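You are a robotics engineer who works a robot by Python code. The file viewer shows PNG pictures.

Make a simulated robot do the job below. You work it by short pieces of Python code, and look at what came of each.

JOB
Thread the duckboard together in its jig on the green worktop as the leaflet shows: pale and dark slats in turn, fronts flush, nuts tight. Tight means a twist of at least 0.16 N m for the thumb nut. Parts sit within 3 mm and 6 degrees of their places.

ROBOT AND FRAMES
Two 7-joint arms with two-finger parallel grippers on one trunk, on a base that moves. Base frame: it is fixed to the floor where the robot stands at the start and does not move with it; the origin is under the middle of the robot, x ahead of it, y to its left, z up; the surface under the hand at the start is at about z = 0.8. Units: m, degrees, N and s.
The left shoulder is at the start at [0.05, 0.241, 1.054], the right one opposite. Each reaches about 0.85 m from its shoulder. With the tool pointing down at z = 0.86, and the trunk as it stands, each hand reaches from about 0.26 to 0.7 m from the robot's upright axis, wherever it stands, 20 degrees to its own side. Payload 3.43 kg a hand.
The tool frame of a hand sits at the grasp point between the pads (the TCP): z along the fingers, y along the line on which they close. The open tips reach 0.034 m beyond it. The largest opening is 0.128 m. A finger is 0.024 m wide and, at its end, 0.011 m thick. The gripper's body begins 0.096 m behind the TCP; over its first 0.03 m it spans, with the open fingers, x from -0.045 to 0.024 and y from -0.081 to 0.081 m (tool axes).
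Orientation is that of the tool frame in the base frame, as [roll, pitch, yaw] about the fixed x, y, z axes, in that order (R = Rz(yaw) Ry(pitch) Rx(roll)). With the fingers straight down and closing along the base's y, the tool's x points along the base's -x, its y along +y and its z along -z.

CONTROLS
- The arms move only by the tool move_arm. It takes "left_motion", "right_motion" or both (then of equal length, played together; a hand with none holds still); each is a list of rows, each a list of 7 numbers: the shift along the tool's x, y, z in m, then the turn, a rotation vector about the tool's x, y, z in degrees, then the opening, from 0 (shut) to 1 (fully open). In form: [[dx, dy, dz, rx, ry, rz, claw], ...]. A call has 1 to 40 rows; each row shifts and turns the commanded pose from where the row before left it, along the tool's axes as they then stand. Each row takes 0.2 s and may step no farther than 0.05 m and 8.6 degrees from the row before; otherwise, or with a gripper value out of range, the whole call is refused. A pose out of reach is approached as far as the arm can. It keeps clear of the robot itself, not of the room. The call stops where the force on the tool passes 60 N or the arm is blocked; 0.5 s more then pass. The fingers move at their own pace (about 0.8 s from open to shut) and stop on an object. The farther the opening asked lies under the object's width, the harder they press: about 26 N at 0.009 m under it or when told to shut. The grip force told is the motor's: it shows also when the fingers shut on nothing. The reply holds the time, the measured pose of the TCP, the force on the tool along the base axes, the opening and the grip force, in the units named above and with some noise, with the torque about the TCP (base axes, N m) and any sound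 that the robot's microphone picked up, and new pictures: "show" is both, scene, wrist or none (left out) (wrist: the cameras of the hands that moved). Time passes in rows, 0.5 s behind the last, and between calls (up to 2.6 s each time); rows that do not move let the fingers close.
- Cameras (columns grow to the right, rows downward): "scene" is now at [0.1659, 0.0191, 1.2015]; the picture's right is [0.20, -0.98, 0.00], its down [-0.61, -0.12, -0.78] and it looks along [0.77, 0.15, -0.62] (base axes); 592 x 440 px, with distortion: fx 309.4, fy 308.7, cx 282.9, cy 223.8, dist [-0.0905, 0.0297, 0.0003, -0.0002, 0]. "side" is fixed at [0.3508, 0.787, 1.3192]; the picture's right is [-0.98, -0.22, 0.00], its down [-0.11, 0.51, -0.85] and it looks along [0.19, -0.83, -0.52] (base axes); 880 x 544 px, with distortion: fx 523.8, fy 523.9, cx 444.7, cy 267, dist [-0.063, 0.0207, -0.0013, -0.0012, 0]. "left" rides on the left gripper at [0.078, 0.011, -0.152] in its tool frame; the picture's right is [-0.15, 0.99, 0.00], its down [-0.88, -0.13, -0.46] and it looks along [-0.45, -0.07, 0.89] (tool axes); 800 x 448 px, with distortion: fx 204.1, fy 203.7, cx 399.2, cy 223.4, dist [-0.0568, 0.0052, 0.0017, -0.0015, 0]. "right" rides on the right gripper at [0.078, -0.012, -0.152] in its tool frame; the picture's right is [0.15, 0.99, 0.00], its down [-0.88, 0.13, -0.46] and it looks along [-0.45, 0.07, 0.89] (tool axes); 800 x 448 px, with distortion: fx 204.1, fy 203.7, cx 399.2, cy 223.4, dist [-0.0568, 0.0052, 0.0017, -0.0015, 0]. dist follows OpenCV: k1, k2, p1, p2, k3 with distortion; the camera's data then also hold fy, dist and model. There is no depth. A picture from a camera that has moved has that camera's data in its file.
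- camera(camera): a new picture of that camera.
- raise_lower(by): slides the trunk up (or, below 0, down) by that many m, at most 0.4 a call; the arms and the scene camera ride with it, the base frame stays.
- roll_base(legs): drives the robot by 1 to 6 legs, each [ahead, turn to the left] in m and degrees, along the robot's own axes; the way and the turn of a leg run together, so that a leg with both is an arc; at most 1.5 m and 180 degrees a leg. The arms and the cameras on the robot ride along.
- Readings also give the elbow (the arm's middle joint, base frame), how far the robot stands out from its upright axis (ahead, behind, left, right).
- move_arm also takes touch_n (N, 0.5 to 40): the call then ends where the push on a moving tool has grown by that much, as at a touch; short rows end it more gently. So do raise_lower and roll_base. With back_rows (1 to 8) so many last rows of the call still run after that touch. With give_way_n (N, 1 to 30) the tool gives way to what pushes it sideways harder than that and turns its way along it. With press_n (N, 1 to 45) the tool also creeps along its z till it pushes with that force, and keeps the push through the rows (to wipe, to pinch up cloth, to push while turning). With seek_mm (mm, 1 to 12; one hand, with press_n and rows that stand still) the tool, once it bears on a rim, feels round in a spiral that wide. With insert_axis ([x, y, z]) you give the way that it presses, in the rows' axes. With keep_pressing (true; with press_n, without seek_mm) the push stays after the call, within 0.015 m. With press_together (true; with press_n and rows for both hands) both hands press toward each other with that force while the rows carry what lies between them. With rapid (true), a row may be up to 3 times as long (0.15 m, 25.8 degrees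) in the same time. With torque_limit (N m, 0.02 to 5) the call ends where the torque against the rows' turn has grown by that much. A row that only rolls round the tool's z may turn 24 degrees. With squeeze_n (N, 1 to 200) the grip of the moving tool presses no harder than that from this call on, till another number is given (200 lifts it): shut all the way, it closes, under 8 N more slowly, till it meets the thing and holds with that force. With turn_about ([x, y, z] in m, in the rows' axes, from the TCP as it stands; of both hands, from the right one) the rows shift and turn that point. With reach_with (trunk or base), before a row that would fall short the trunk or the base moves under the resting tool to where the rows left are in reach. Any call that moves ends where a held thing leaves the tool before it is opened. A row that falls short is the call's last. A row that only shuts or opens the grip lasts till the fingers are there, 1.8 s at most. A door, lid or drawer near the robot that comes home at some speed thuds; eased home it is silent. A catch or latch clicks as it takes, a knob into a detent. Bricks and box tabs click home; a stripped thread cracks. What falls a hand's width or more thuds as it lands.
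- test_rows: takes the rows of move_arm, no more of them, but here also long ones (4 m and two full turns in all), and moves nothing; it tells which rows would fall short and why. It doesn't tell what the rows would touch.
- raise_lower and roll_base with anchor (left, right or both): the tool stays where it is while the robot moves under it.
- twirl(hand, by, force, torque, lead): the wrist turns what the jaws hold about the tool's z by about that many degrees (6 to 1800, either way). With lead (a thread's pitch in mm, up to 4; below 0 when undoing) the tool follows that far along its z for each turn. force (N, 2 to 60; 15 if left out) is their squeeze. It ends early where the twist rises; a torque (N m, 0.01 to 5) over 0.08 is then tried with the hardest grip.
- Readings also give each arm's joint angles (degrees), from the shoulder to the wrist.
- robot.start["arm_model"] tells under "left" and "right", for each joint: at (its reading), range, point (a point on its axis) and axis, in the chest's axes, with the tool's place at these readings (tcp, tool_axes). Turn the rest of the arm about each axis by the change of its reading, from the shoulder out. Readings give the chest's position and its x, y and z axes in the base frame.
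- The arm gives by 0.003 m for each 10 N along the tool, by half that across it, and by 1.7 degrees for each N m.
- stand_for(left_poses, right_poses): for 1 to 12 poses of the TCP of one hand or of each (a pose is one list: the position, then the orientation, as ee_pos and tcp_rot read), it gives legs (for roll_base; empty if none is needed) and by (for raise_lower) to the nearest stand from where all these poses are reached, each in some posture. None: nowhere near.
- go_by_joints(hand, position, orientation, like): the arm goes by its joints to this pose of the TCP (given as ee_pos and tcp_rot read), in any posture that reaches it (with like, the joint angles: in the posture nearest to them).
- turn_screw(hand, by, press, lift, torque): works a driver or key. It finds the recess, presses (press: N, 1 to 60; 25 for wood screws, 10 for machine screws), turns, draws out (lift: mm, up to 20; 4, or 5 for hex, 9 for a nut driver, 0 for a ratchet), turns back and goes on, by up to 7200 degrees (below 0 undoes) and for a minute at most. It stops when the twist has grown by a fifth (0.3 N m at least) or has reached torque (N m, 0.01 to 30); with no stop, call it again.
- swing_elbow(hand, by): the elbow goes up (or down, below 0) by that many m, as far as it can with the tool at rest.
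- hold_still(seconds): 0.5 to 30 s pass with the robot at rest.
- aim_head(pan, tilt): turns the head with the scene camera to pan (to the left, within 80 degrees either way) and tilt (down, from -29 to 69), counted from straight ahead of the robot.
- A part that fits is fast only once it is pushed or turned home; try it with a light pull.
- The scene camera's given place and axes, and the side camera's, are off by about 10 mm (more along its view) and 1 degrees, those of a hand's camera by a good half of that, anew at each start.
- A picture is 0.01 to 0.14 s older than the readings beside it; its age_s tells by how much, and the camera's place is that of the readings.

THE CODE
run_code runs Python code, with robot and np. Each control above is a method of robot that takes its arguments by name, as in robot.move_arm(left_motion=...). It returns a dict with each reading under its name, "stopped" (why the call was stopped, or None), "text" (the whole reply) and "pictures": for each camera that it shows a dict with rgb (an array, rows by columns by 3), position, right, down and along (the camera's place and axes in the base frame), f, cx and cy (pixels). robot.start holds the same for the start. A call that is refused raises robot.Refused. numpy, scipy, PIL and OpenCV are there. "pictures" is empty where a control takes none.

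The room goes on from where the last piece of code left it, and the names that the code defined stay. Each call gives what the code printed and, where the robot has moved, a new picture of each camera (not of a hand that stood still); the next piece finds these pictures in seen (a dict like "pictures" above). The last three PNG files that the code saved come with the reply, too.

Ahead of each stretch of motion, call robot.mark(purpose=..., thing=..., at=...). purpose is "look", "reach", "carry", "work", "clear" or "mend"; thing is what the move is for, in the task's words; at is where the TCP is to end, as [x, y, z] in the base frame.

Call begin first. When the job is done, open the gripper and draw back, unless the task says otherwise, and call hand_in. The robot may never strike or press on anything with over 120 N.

Request:
begin()

```text
The code runs in /workdir/runs/start0.
time: 0.0
left_ee_pos: [0.4055, 0.1727, 1.0535]
left_tcp_rot: [-179.9, 0.0, 180.0]
left_ft_force: [0.2, 0.3, -0.7]
left_ft_torque: [-0.06, 0.01, -0.02]
left_opening: 0.1279
left_gripper_force: 0.1
left_joint angles: [111.9, 37.4, -74.3, 97.6, 113.2, -115.2, 67.9]
left_elbow: [0.2886, 0.4144, 1.1536]
right_ee_pos: [0.3281, -0.1762, 0.9963]
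right_tcp_rot: [179.9, 0.0, 180.0]
right_ft_force: [0.0, 0.3, 0.2]
right_ft_torque: [0.02, -0.01, 0.0]
right_opening: 0.1279
right_gripper_force: 0.1
right_joint angles: [98.5, 43.3, -61.7, 120.4, -65.5, 115.2, -95.8]
right_elbow: [0.2826, -0.4412, 1.0997]
trunk travel left (down, up): [-0.225, 0.176]
robot x, y, heading: [-0.0005, -0.001, -0.1]
stands out: [0.45, 0.28, 0.482, 0.51]
chest position: [-0.0011, 0.0001, 1.0539]
chest axes: [[1.0, 0.0, 0.0], [0.0, 1.0, 0.0], [0.0, 0.0, 1.0]]
head pan, tilt: [11.3, 38.6]
at 0 s; pictures: scene, right, left, side
```

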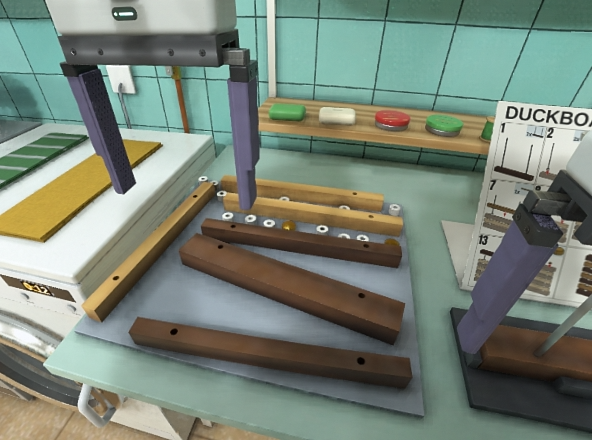

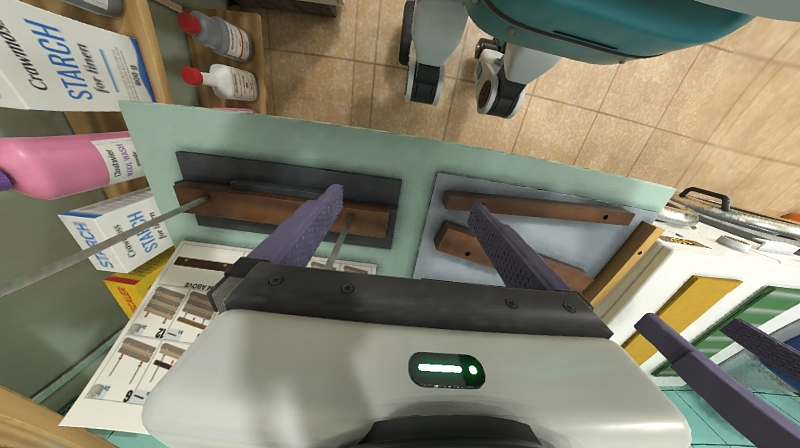

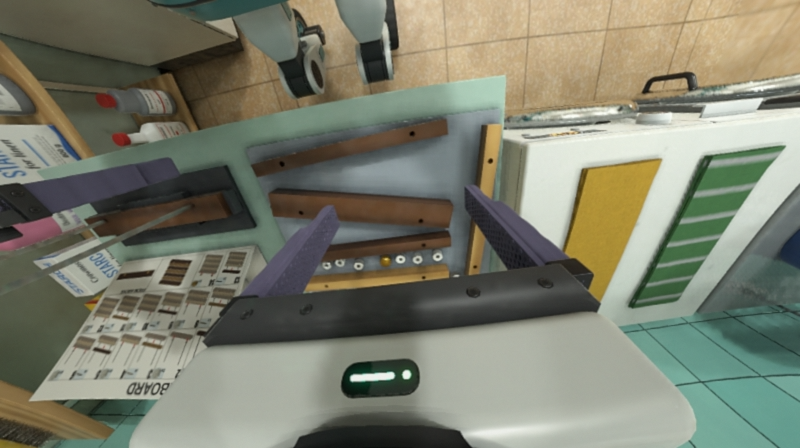

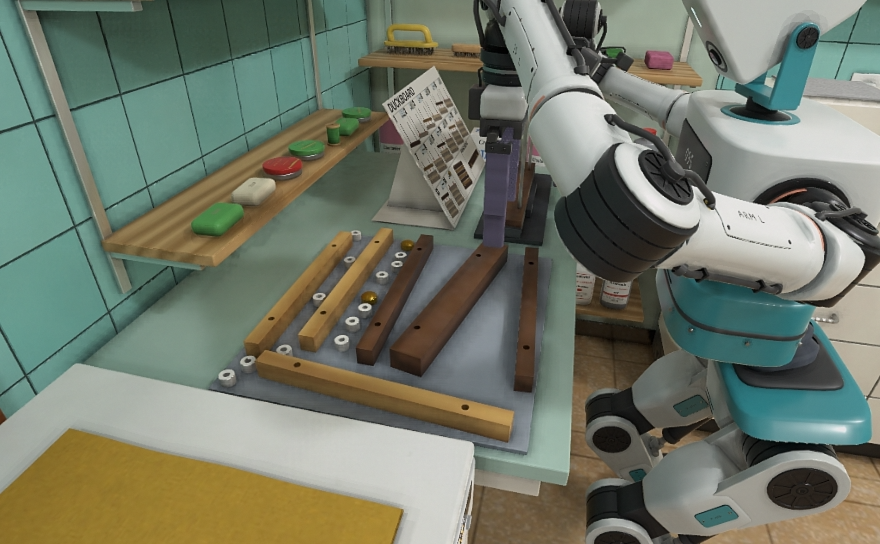

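```python
import cv2, json
from PIL import Image
print(robot.start.keys())
for k,v in robot.start['pictures'].items():
    print(k,{a:(b if a!='rgb' else b.shape) for a,b in v.items()})
print(robot.start['arm_model'])
def crop(p,box,s,name):
    im=Image.fromarray(p['rgb']).crop(box); im=im.resize((int(im.width*s),int(im.height*s)),Image.LANCZOS); im.save(name)
P0=robot.start['pictures']
im=Image.fromarray(P0['left']['rgb']).crop((20,230,290,420)).rotate(180).resize((1350,950),Image.LANCZOS); im.save('a.png')
crop(P0['side'],(190,200,580,470),3.5,'b.png')
crop(P0['side'],(360,50,580,260),5,'c.png')
```

```text
dict_keys(['stopped', 'text', 'time', 'left_ee_pos', 'left_tcp_rot', 'left_ft_force', 'left_ft_torque', 'left_opening', 'left_gripper_force', 'left_joint angles', 'left_elbow', 'right_ee_pos', 'right_tcp_rot', 'right_ft_force', 'right_ft_torque', 'right_opening', 'right_gripper_force', 'right_joint angles', 'right_elbow', 'trunk travel left (down, up)', 'robot x, y, heading', 'stands out', 'chest position', 'chest axes', 'head pan, tilt', 'pictures', 'arm_model'])
scene {'position': array([0.1659, 0.0191, 1.2015]), 'right': array([ 0.1953, -0.9807,  0.    ]), 'down': array([-0.6116, -0.1218, -0.7817]), 'along': array([ 0.7666,  0.1527, -0.6236]), 'f': 309.4, 'cx': 282.9, 'cy': 223.8, 'fy': 308.7, 'dist': array([-0.0905,  0.0297,  0.0003, -0.0002,  0.    ]), 'model': 'radial', 'age_s': 0.027, 'rgb': (440, 592, 3)}
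right {'position': array([ 0.2504, -0.1888,  1.1491]), 'right': array([-1.489e-01,  9.888e-01,  9.000e-04]), 'down': array([0.8798, 0.1321, 0.4566]), 'along': array([ 0.4514,  0.0688, -0.8897]), 'f': 204.1, 'cx': 399.2, 'cy': 223.4, 'fy': 203.7, 'dist': array([-0.0568,  0.0052,  0.0017, -0.0015,  0.    ]), 'model': 'radial', 'age_s': 0.045, 'rgb': (448, 800, 3)}
left {'position': array([0.3273, 0.1821, 1.2057]), 'right': array([ 0.1465,  0.9892, -0.0019]), 'down': array([ 0.8805, -0.1295,  0.4561]), 'along': array([ 0.4509, -0.0685, -0.89  ]), 'f': 204.1, 'cx': 399.2, 'cy': 223.4, 'fy': 203.7, 'dist': array([-0.0568,  0.0052,  0.0017, -0.0015,  0.    ]), 'model': 'radial', 'age_s': 0.051, 'rgb': (448, 800, 3)}
side {'position': array([0.3508, 0.787 , 1.3192]), 'right': array([-0.9761, -0.2171,  0.    ]), 'down': array([-0.1127,  0.5065, -0.8549]), 'along': array([ 0.1856, -0.8345, -0.5188]), 'f': 523.8, 'cx': 444.7, 'cy': 267.0, 'fy': 523.9, 'dist': array([-0.063 ,  0.0207, -0.0013, -0.0012,  0.    ]), 'model': 'radial', 'age_s': 0.044, 'rgb': (544, 880, 3)}
{'left': {'at': [111.87, 37.43, -74.26, 97.64, 113.19, -115.17, 67.94], 'range': [[-66.0, 170.0], [-23.0, 147.0], [-147.0, 147.0], [2.0, 144.0], [-164.0, 164.0], [-115.0, 115.0], [-172.0, 172.0]], 'point': [[0.05, 0.1767, 0.0], [0.05, 0.2411, 0.0], [0.1185, 0.2977, 0.0275], [0.2873, 0.4143, 0.1011], [0.3357, 0.3438, 0.1491], [0.4051, 0.1728, 0.236], [0.4051, 0.1727, 0.181]], 'axis': [[0.0, -1.0, 0.0], [-0.3724, 0.0, 0.9281], [-0.737, -0.6078, -0.2957], [0.5115, -0.2154, -0.8319], [-0.34, 0.8384, -0.4261], [-0.9268, -0.3755, 0.0007], [0.0003, 0.0011, 1.0]], 'slides': [False, False, False, False, False, False, False], 'tcp': [0.405, 0.1725, 0.0], 'tool_axes': [[-1.0, 0.0002, 0.0003], [0.0002, 1.0, -0.0011], [-0.0003, -0.0011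, -1.0]]}, 'right': {'at': [98.45, 43.3, -61.68, 120.41, -65.53, 115.16, -95.79], 'range': [[-66.0, 170.0], [-23.0, 147.0], [-147.0, 147.0], [2.0, 144.0], [-164.0, 164.0], [-115.0, 115.0], [-172.0, 172.0]], 'point': [[0.05, -0.1768, 0.0], [0.05, -0.2412, 0.0], [0.1169, -0.3049, 0.0099], [0.2837, -0.4409, 0.0443], [0.3102, -0.3599, 0.0928], [0.3286, -0.1764, 0.1799], [0.3287, -0.1763, 0.1249]], 'axis': [[0.0, -1.0, 0.0], [0.1469, 0.0, -0.9891], [0.7199, -0.6858, 0.1069], [-0.4511, -0.3452, 0.823], [0.0906, 0.8997, 0.427], [-0.995, 0.1002, -0.0001], [0.0003, 0.0021, -1.0]], 'slides': [False, False, False, False, False, False, False], 'tcp': [0.3287, -0.1759, -0.0561], 'tool_axes': [[-1.0, -0.0006, -0.0003], [-0.0006, 1.0, 0.0021], [0.0003, 0.0021, -1.0]]}}
at 0 s; pictures: a.png, b.png, c.png
```

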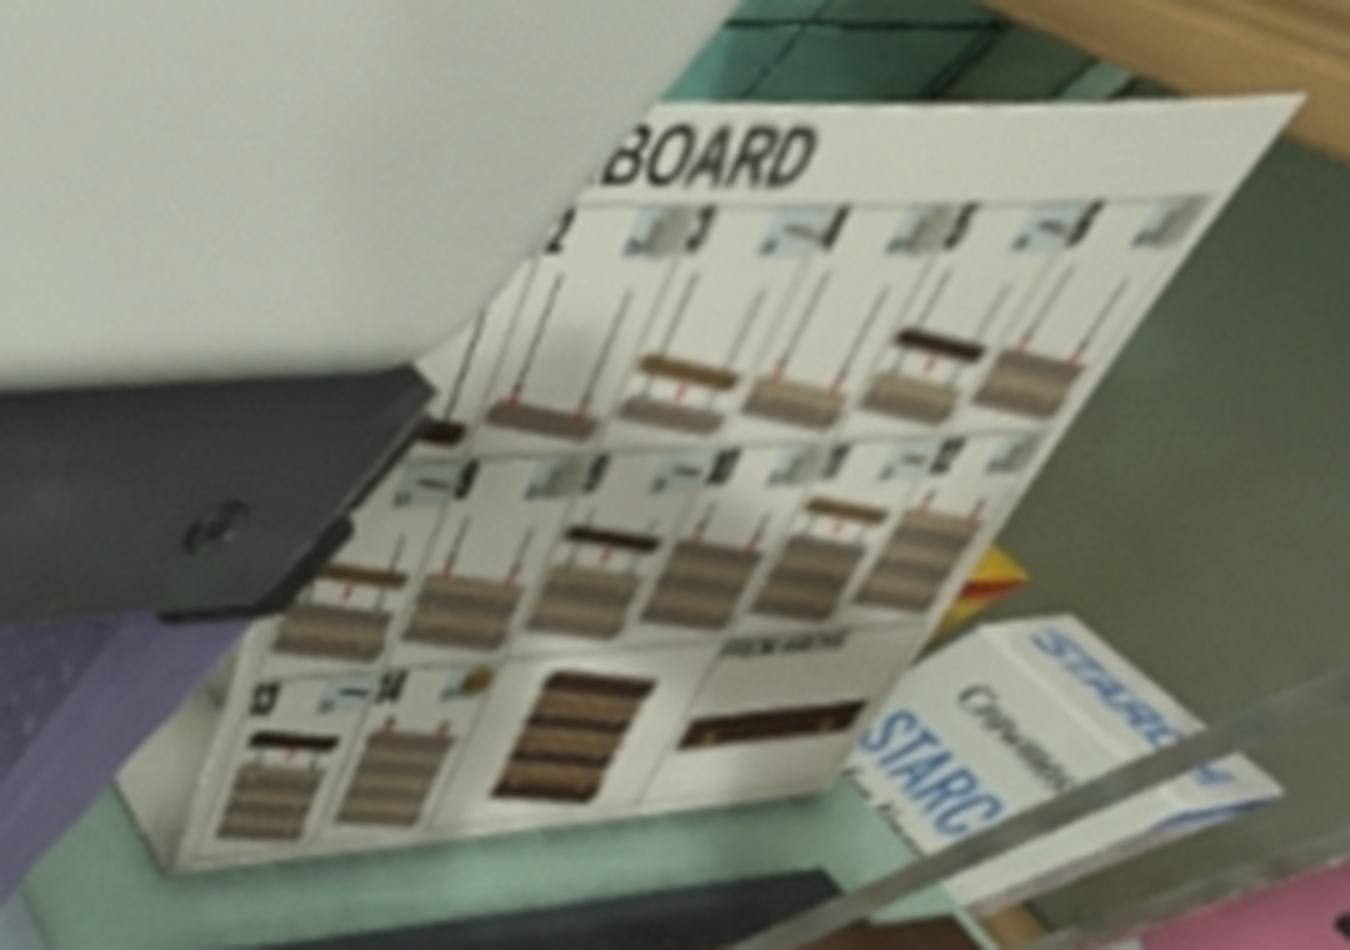

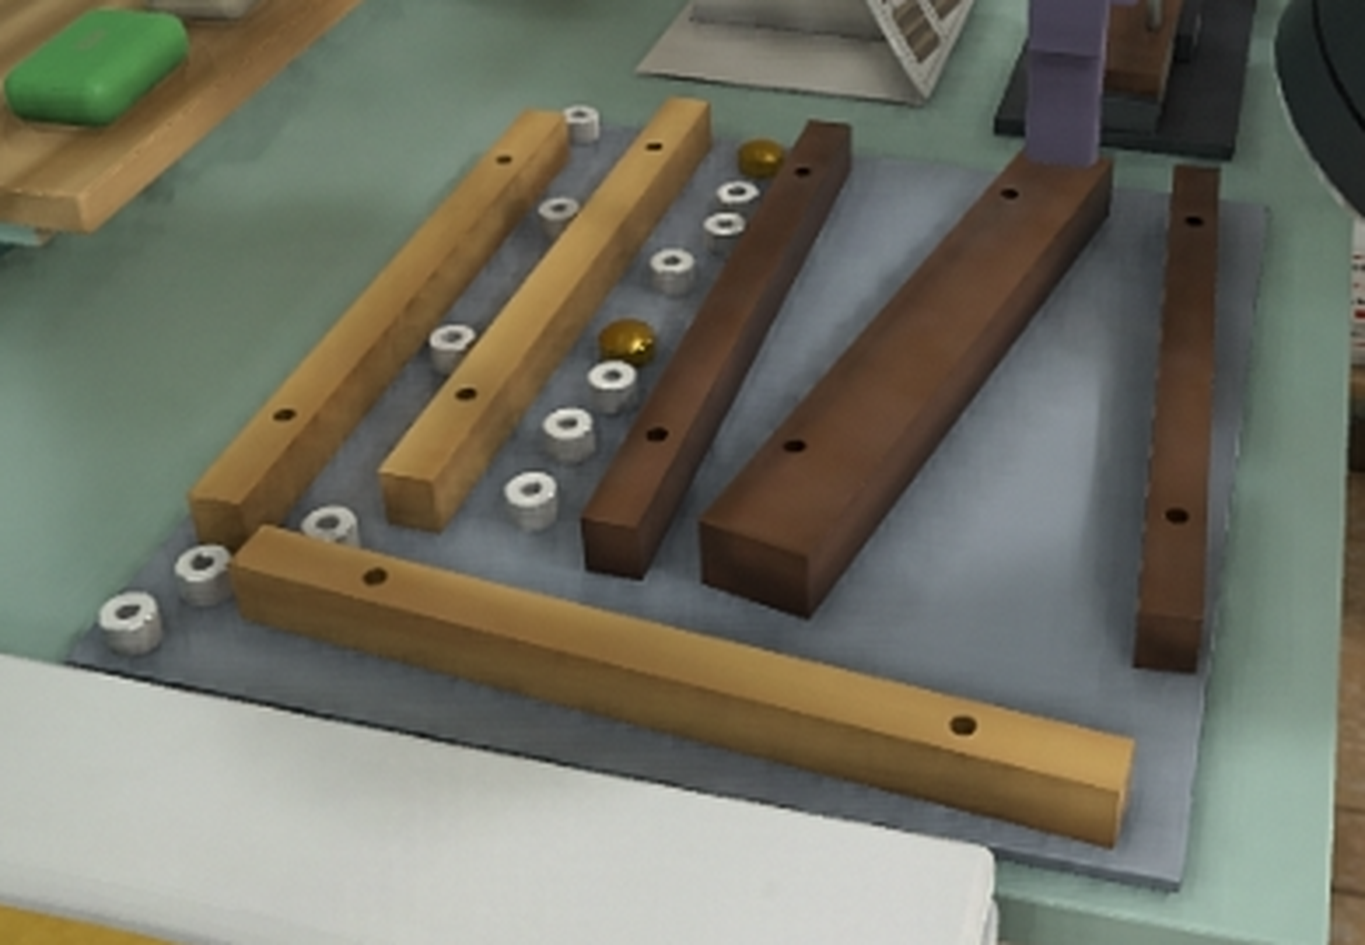

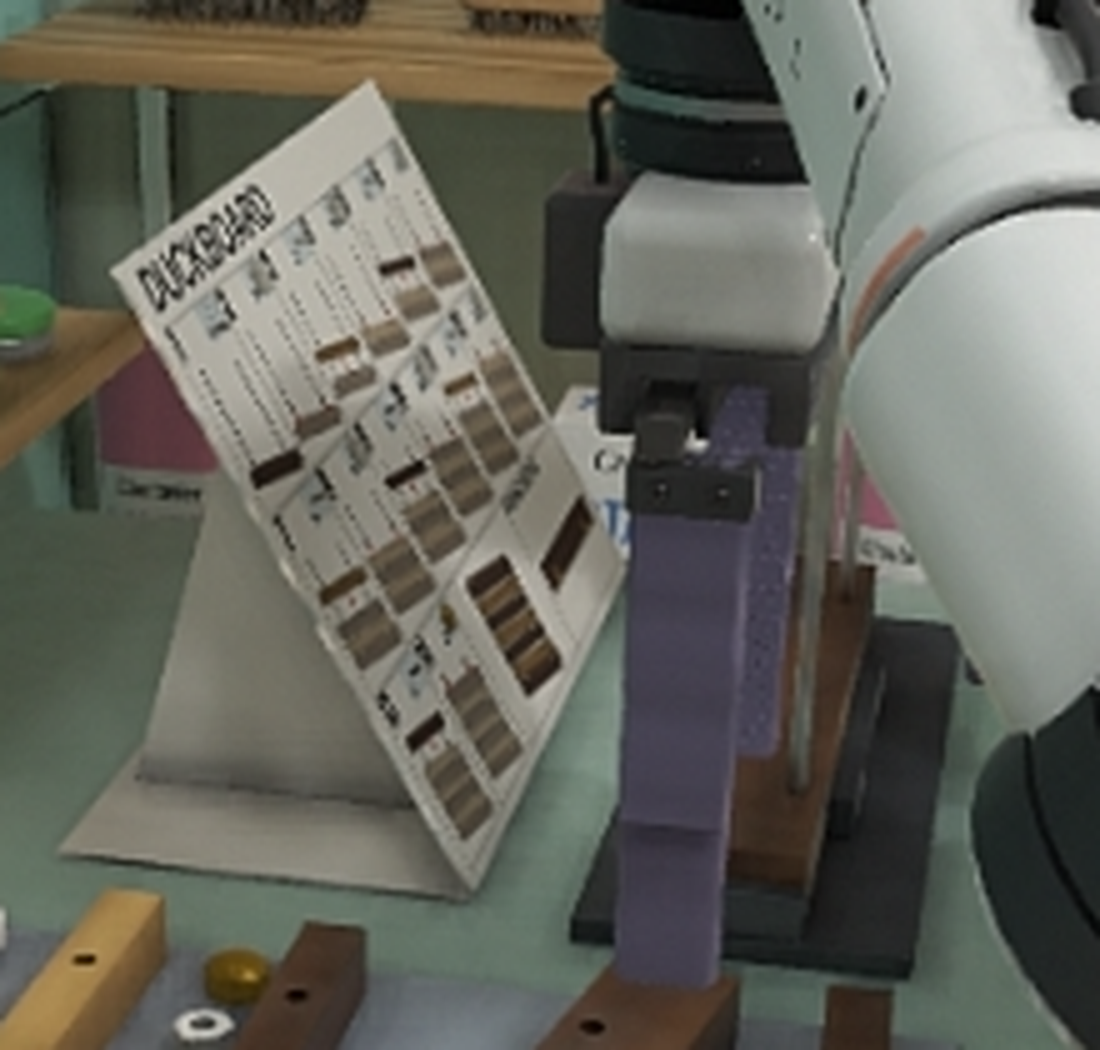

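```python
from scipy.spatial.transform import Rotation as Rot
from scipy.optimize import least_squares
np.set_printoptions(precision=4,suppress=True,linewidth=160)
def Kof(p): return np.array([[p['f'],0,p['cx']],[0,p['fy'],p['cy']],[0,0,1.]])
def Rof(p):
    R=np.array([p['right'],p['down'],p['along']]).T
    u,s,vt=np.linalg.svd(R); return u@vt
def ray(p,uv):
    n=cv2.undistortPointsIter(np.array(uv,float).reshape(-1,1,2),Kof(p),np.array(p['dist'],float),None,None,(3,100,1e-9)).reshape(-1,2)
    d=np.c_[n,np.ones(len(n))]@Rof(p).T
    d/=np.linalg.norm(d,axis=1)[:,None]
    return d[0] if np.ndim(uv)==1 else d
def onz(p,uv,z):
    d=ray(p,uv); o=np.array(p['position'])
    return o+d*((z-o[2])/d[...,2])[...,None]
def proj(p,X):
    X=np.array(X,float); c=(X.reshape(-1,3)-p['position'])@Rof(p)
    uv=cv2.projectPoints(c,np.zeros(3),np.zeros(3),Kof(p),np.array(p['dist'],float))[0].reshape(-1,2)
    return uv[0] if X.ndim==1 else uv
def tri(obs):
    A=np.zeros((3,3));b=np.zeros(3)
    for p,uv in obs:
        d=ray(p,uv);M=np.eye(3)-np.outer(d,d);A+=M;b+=M@p['position']
    X=np.linalg.solve(A,b)
    return X,[np.round(proj(p,X)-uv,1) for p,uv in obs]
robot.mark(purpose='look',thing='jig and leaflet',at=[0.328,-0.176,0.996])
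r=robot.aim_head(pan=-32,tilt=36)
print(r['text'])
S1=r['pictures']['scene']
crop(S1,(0,0,592,440),2.5,'a.png')
```

```text
time: 1.5
left_ee_pos: [0.4055, 0.1727, 1.0535]
left_tcp_rot: [-179.9, 0.0, 180.0]
left_ft_force: [-0.5, -0.3, 0.1]
left_ft_torque: [-0.04, -0.01, -0.02]
left_opening: 0.1279
left_gripper_force: 0.1
left_joint angles: [111.9, 37.4, -74.3, 97.6, 113.2, -115.2, 67.9]
left_elbow: [0.2886, 0.4144, 1.1536]
right_ee_pos: [0.3281, -0.1762, 0.9963]
right_tcp_rot: [179.9, 0.0, 180.0]
right_ft_force: [0.3, 0.8, -0.2]
right_ft_torque: [0.0, 0.0, 0.01]
right_opening: 0.1279
right_gripper_force: 0.1
right_joint angles: [98.5, 43.3, -61.7, 120.4, -65.5, 115.2, -95.8]
right_elbow: [0.2826, -0.4412, 1.0997]
trunk travel left (down, up): [-0.225, 0.176]
robot x, y, heading: [-0.0005, -0.001, -0.1]
stands out: [0.45, 0.28, 0.482, 0.51]
chest position: [-0.0011, 0.0001, 1.0539]
chest axes: [[1.0, 0.0, 0.0], [0.0, 1.0, 0.0], [0.0, 0.0, 1.0]]
head pan, tilt: [-31.9, 36.0]
at 2 s; pictures: scene, side, a.png
```

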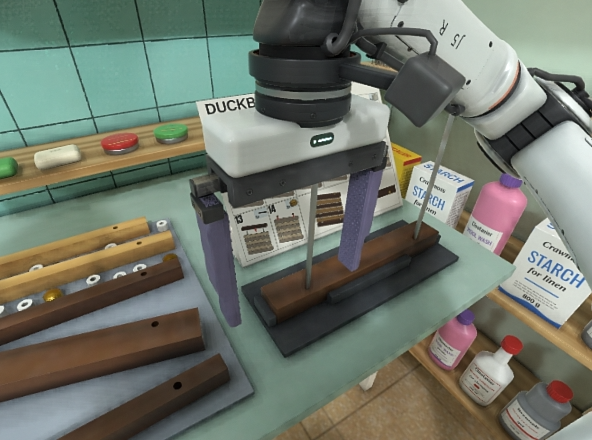

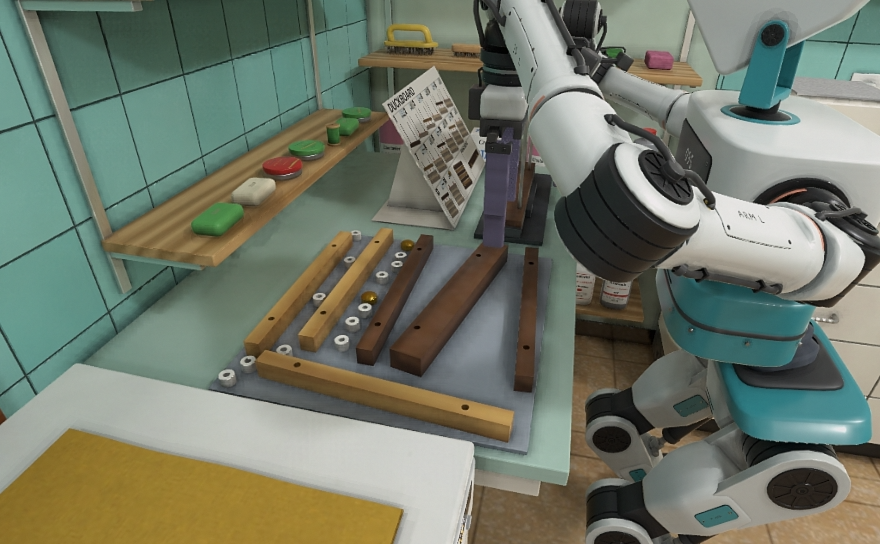

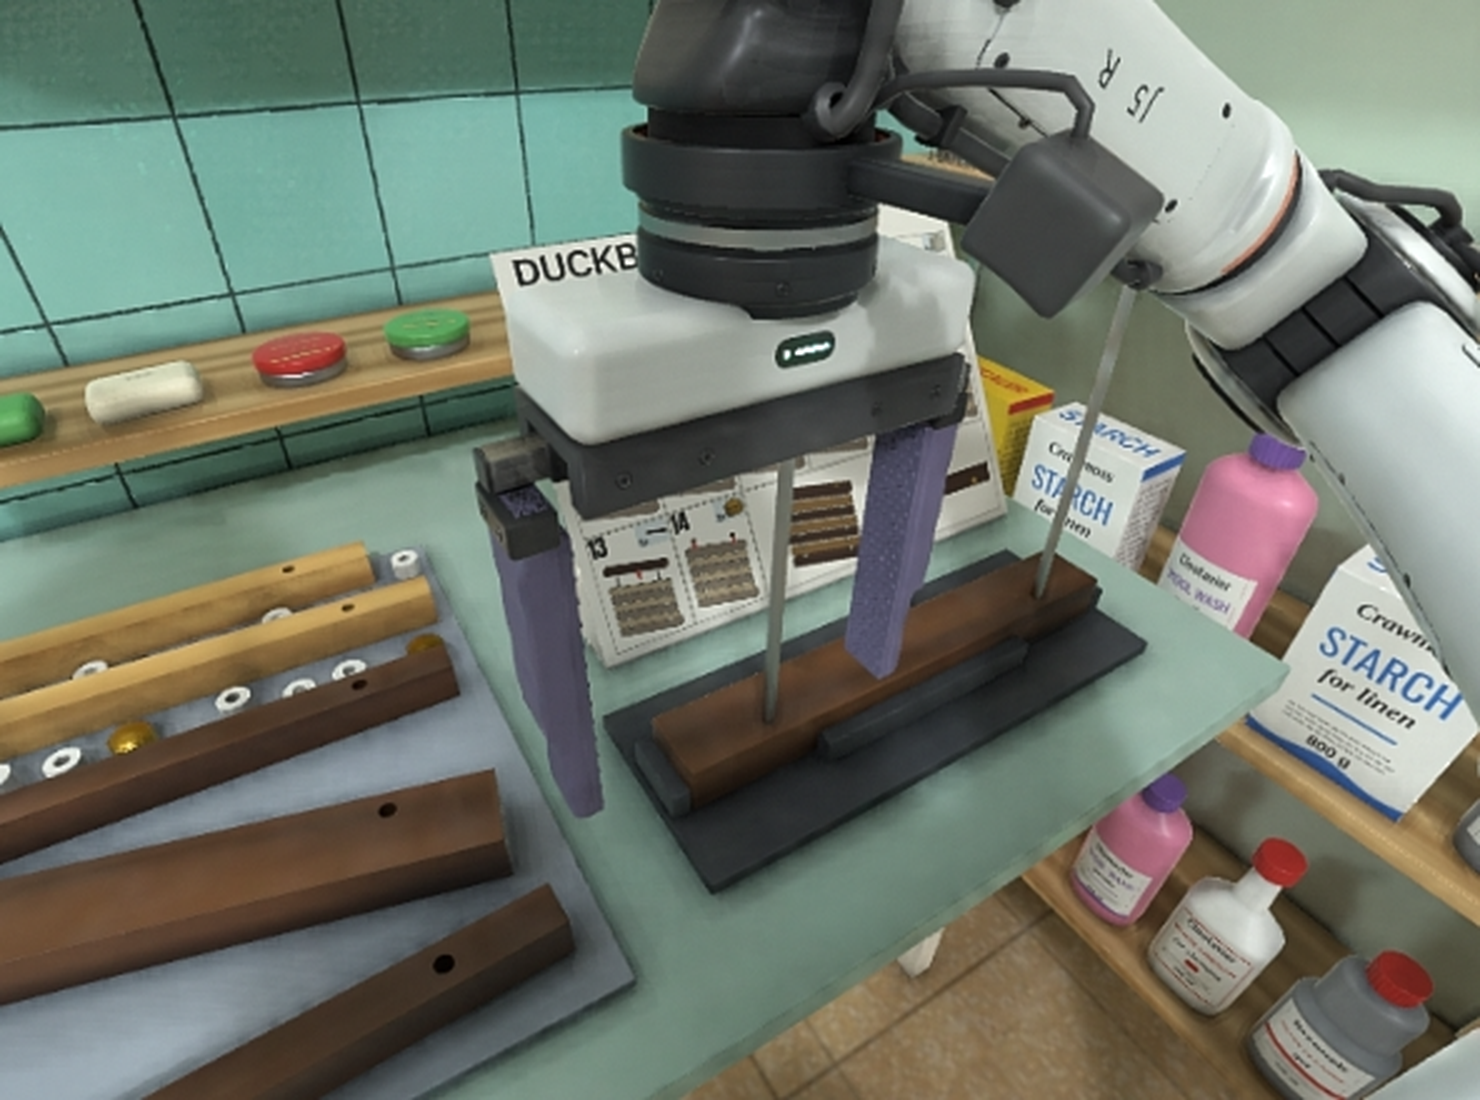

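```python
from PIL import ImageDraw
def zoom(p,box,s,name=None,pts=None,step=10):
    rgb=p['rgb'] if isinstance(p,dict) else p
    x0,y0,x1,y1=[int(v) for v in box]
    M=np.array([[s,0,-(x0)*s],[0,s,-(y0)*s]],float)  # pixel centre x0 -> 0
    im=cv2.warpAffine(rgb,M,(int((x1-x0)*s),int((y1-y0)*s)),flags=cv2.INTER_CUBIC)
    im=Image.fromarray(im);d=ImageDraw.Draw(im)
    for x in range((x0//step+1)*step,x1,step):
        d.line([((x-x0)*s,0),((x-x0)*s,6)],fill='yellow');d.text(((x-x0)*s-8,7),str(x),fill='yellow')
    for y in range((y0//step+1)*step,y1,step):
        d.line([(0,(y-y0)*s),(6,(y-y0)*s)],fill='yellow');d.text((8,(y-y0)*s-5),str(y),fill='yellow')
    if pts is not None:
        for u,v in np.reshape(pts,(-1,2)):
            X,Y=(u-x0)*s,(v-y0)*s
            d.line([(X-4,Y),(X+4,Y)],fill='red');d.line([(X,Y-4),(X,Y+4)],fill='red')
    if name: im.save(name)
    return im
print(tri([(S1,(307,288)),(P0['right'],(350,213)),(P0['left'],(189,207)),(P0['side'],(519.4,208.4))]))
print(tri([(S1,(416,238.8)),(P0['right'],(208,199)),(P0['side'],(529.6,169.4))]))
zoom(P0['right'],(150,130,430,290),5,'a.png',step=20)
zoom(P0['left'],(230,90,520,300),5,'b.png',step=20)
zoom(P0['scene'],(60,160,440,430),4,'c.png',step=20)
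```

```text
(array([ 0.4098, -0.2538,  0.8435]), [array([-0.9,  2.5]), array([-3.7,  5.7]), array([ 2.9, -1. ]), array([ 3.4, -0.4])])
(array([ 0.4108, -0.5028,  0.8369]), [array([-4.9,  0.7]), array([-6.3, -0.5]), array([1.5, 0.9])])
at 2 s; pictures: a.png, b.png, c.png
```

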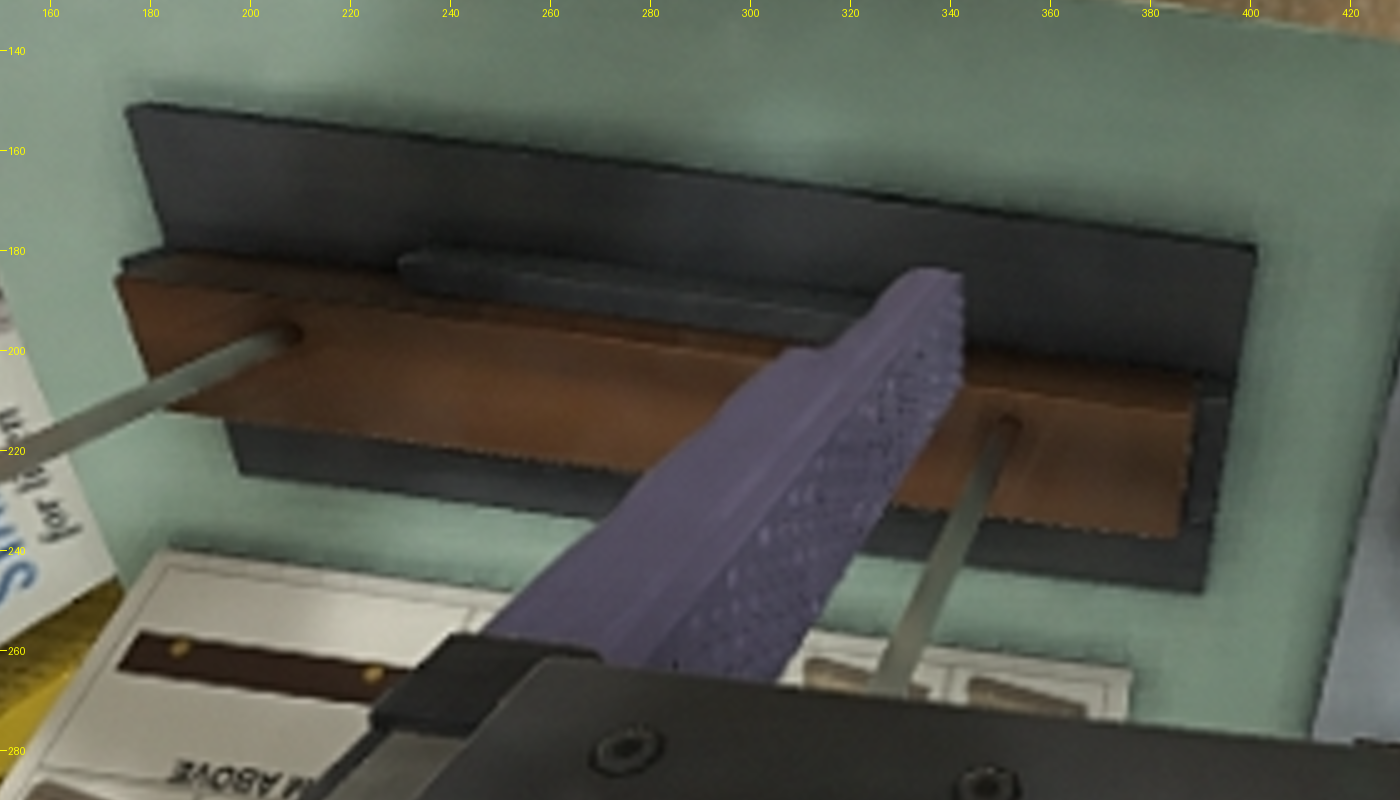

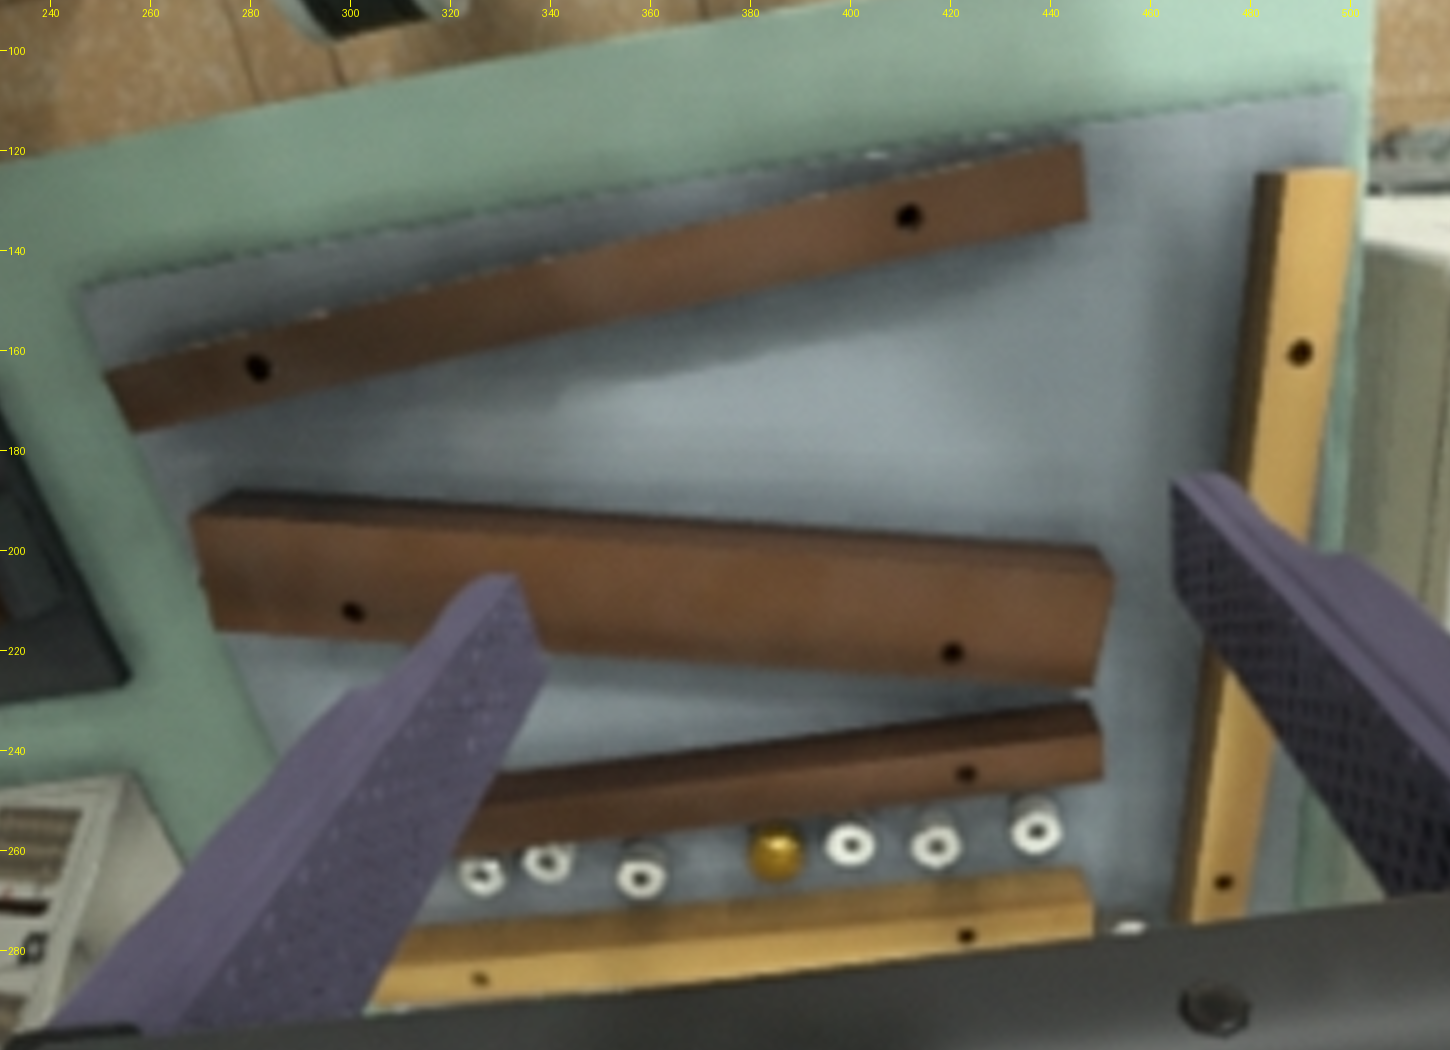

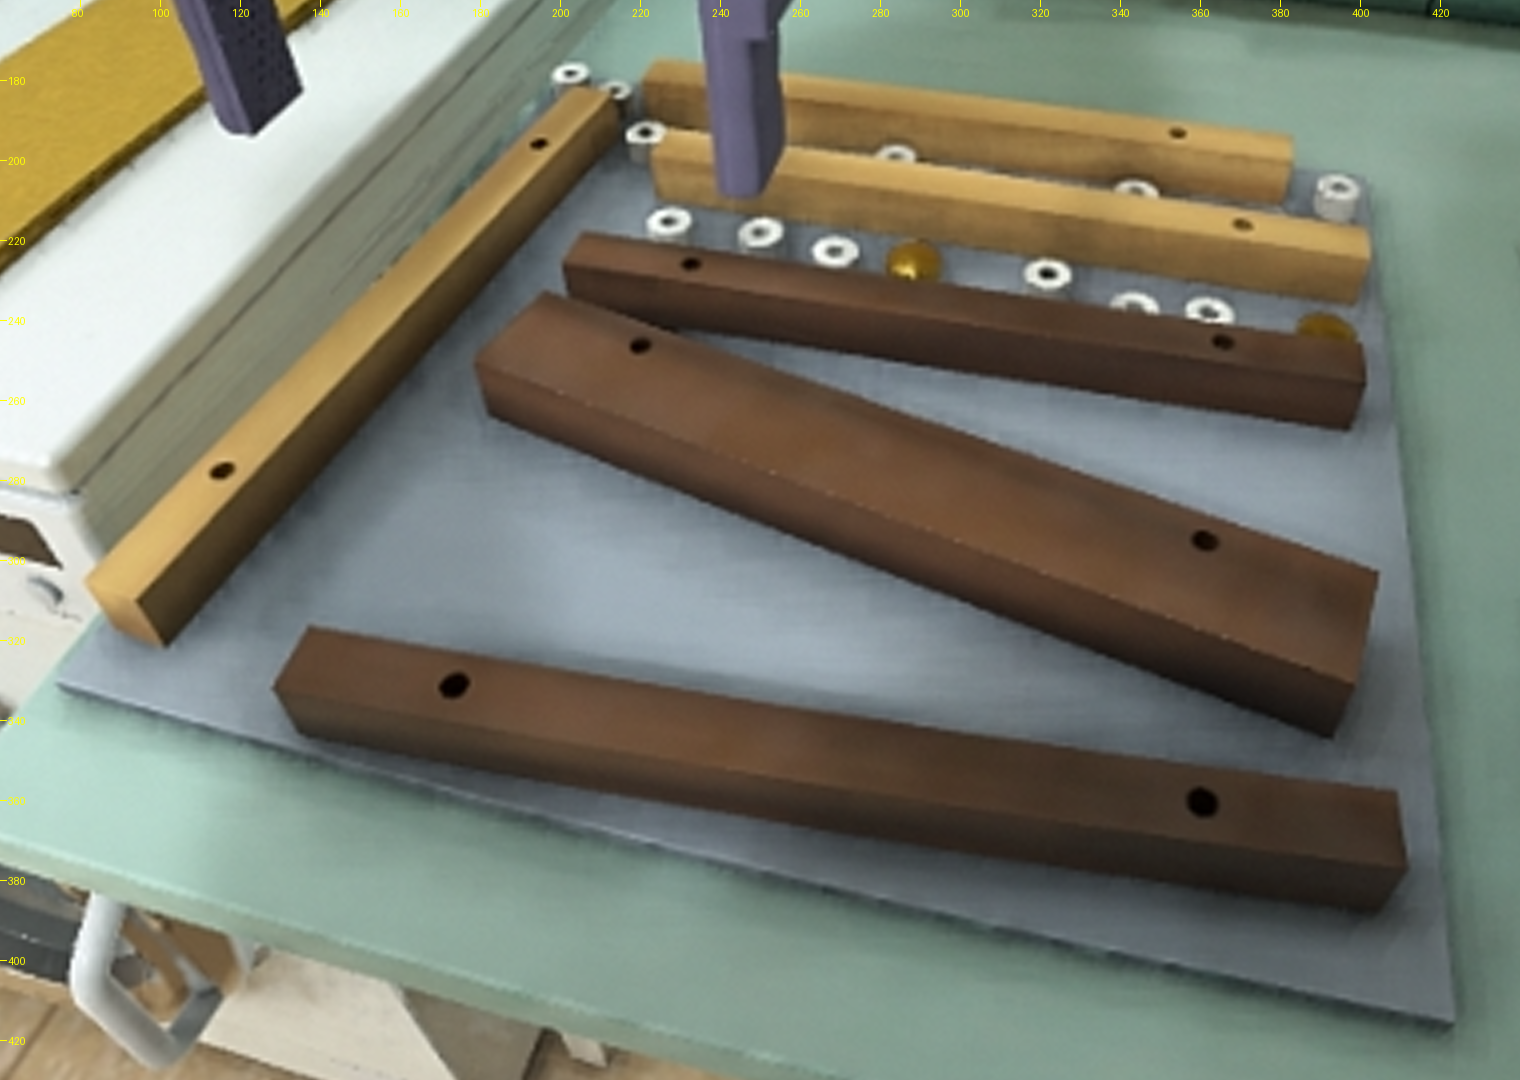

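```python
def blob(p,uv,r=5,dark=True):
    g=p['rgb'].astype(float).mean(2)
    u,v=uv
    for it in range(4):
        x0,y0=int(round(u))-r-2,int(round(v))-r-2
        w=g[y0:y0+2*r+5,x0:x0+2*r+5]
        yy,xx=np.mgrid[y0:y0+w.shape[0],x0:x0+w.shape[1]]
        rr=np.hypot(xx-u,yy-v)
        m=rr<=r
        bg=np.median(w[m&(rr>r-1.5)]); lo=w[rr<=2].min()
        wt=np.clip((bg-w)/(bg-lo)-0.35,0,0.4)*m
        u,v=(wt*xx).sum()/wt.sum(),(wt*yy).sum()/wt.sum()
    return np.array([u,v])
views={'s0':('scene',P0['scene']),'s1':('scene',S1),'d0':('side',P0['side']),'l0':('left',P0['left']),'r0':('right',P0['right'])}
G={'D1a':{'s0':(173.5,331.3),'l0':(411.6,133.2),'d0':(526,347),'r0':(605,217)},
'D1b':{'s0':(360.5,360.5),'l0':(281.6,163.6),'d0':(530.8,262.8),'s1':(177,385)},
'Wa':{'s0':(220,246.3),'l0':(420.4,220.6),'d0':(416.7,327)},
'Wb':{'s0':(361.2,295.2),'l0':(300.4,212.2),'d0':(478.2,255),'r0':(468,253),'s1':(154.7,323.7)},
'D2a':{'s0':(232.7,226),'l0':(423.2,244.8),'d0':(377.4,324)},
'D2b':{'s0':(365.7,245.5),'d0':(419,248.7),'s1':(143.3,273.7)},
'P1a':{'l0':(423.2,277.2),'d0':(322.7,312.3)},
'P1b':{'l0':(326,285.8),'s0':(370.7,216),'d0':(376.6,241.6),'s1':(138.7,242.7)},
'P2b':{'s0':(354.5,193.2),'d0':(333.7,245.4),'s1':(115.1,227.3)},
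'P2a':{'d0':(271,318.2)},
'P3n':{'s0':(115.5,277.5),'l0':(490,160.4),'d0':(464.7,407),'r0':(633,264)},
'P3f':{'s0':(194.7,196),'l0':(474.8,266.4),'d0':(296.7,364.3)}}
OBS=[]
for n,d in G.items():
    for v,uv in d.items():
        q=blob(views[v][1],uv,r=5 if (v in('s0','s1') and n[:2] in('D1','Wb')) else 4 if v!='l0' else 3)
        if np.hypot(*(q-uv))>1.2: print('moved',n,v,q-uv)
        OBS.append((n,v,q,0.25))
zoom(P0['right'],(400,150,700,330),5,'a.png',pts=[o[2] for o in OBS if o[1]=='r0'],step=20)
zoom(S1,(0,180,280,440),5,'b.png',pts=[o[2] for o in OBS if o[1]=='s1'],step=20)
zoom(P0['side'],(200,215,440,400),6,'c.png',pts=[o[2] for o in OBS if o[1]=='d0'],step=20)
```

```text
moved P3n r0 [3.0266 0.7262]
at 2 s; pictures: a.png, b.png, c.png
```

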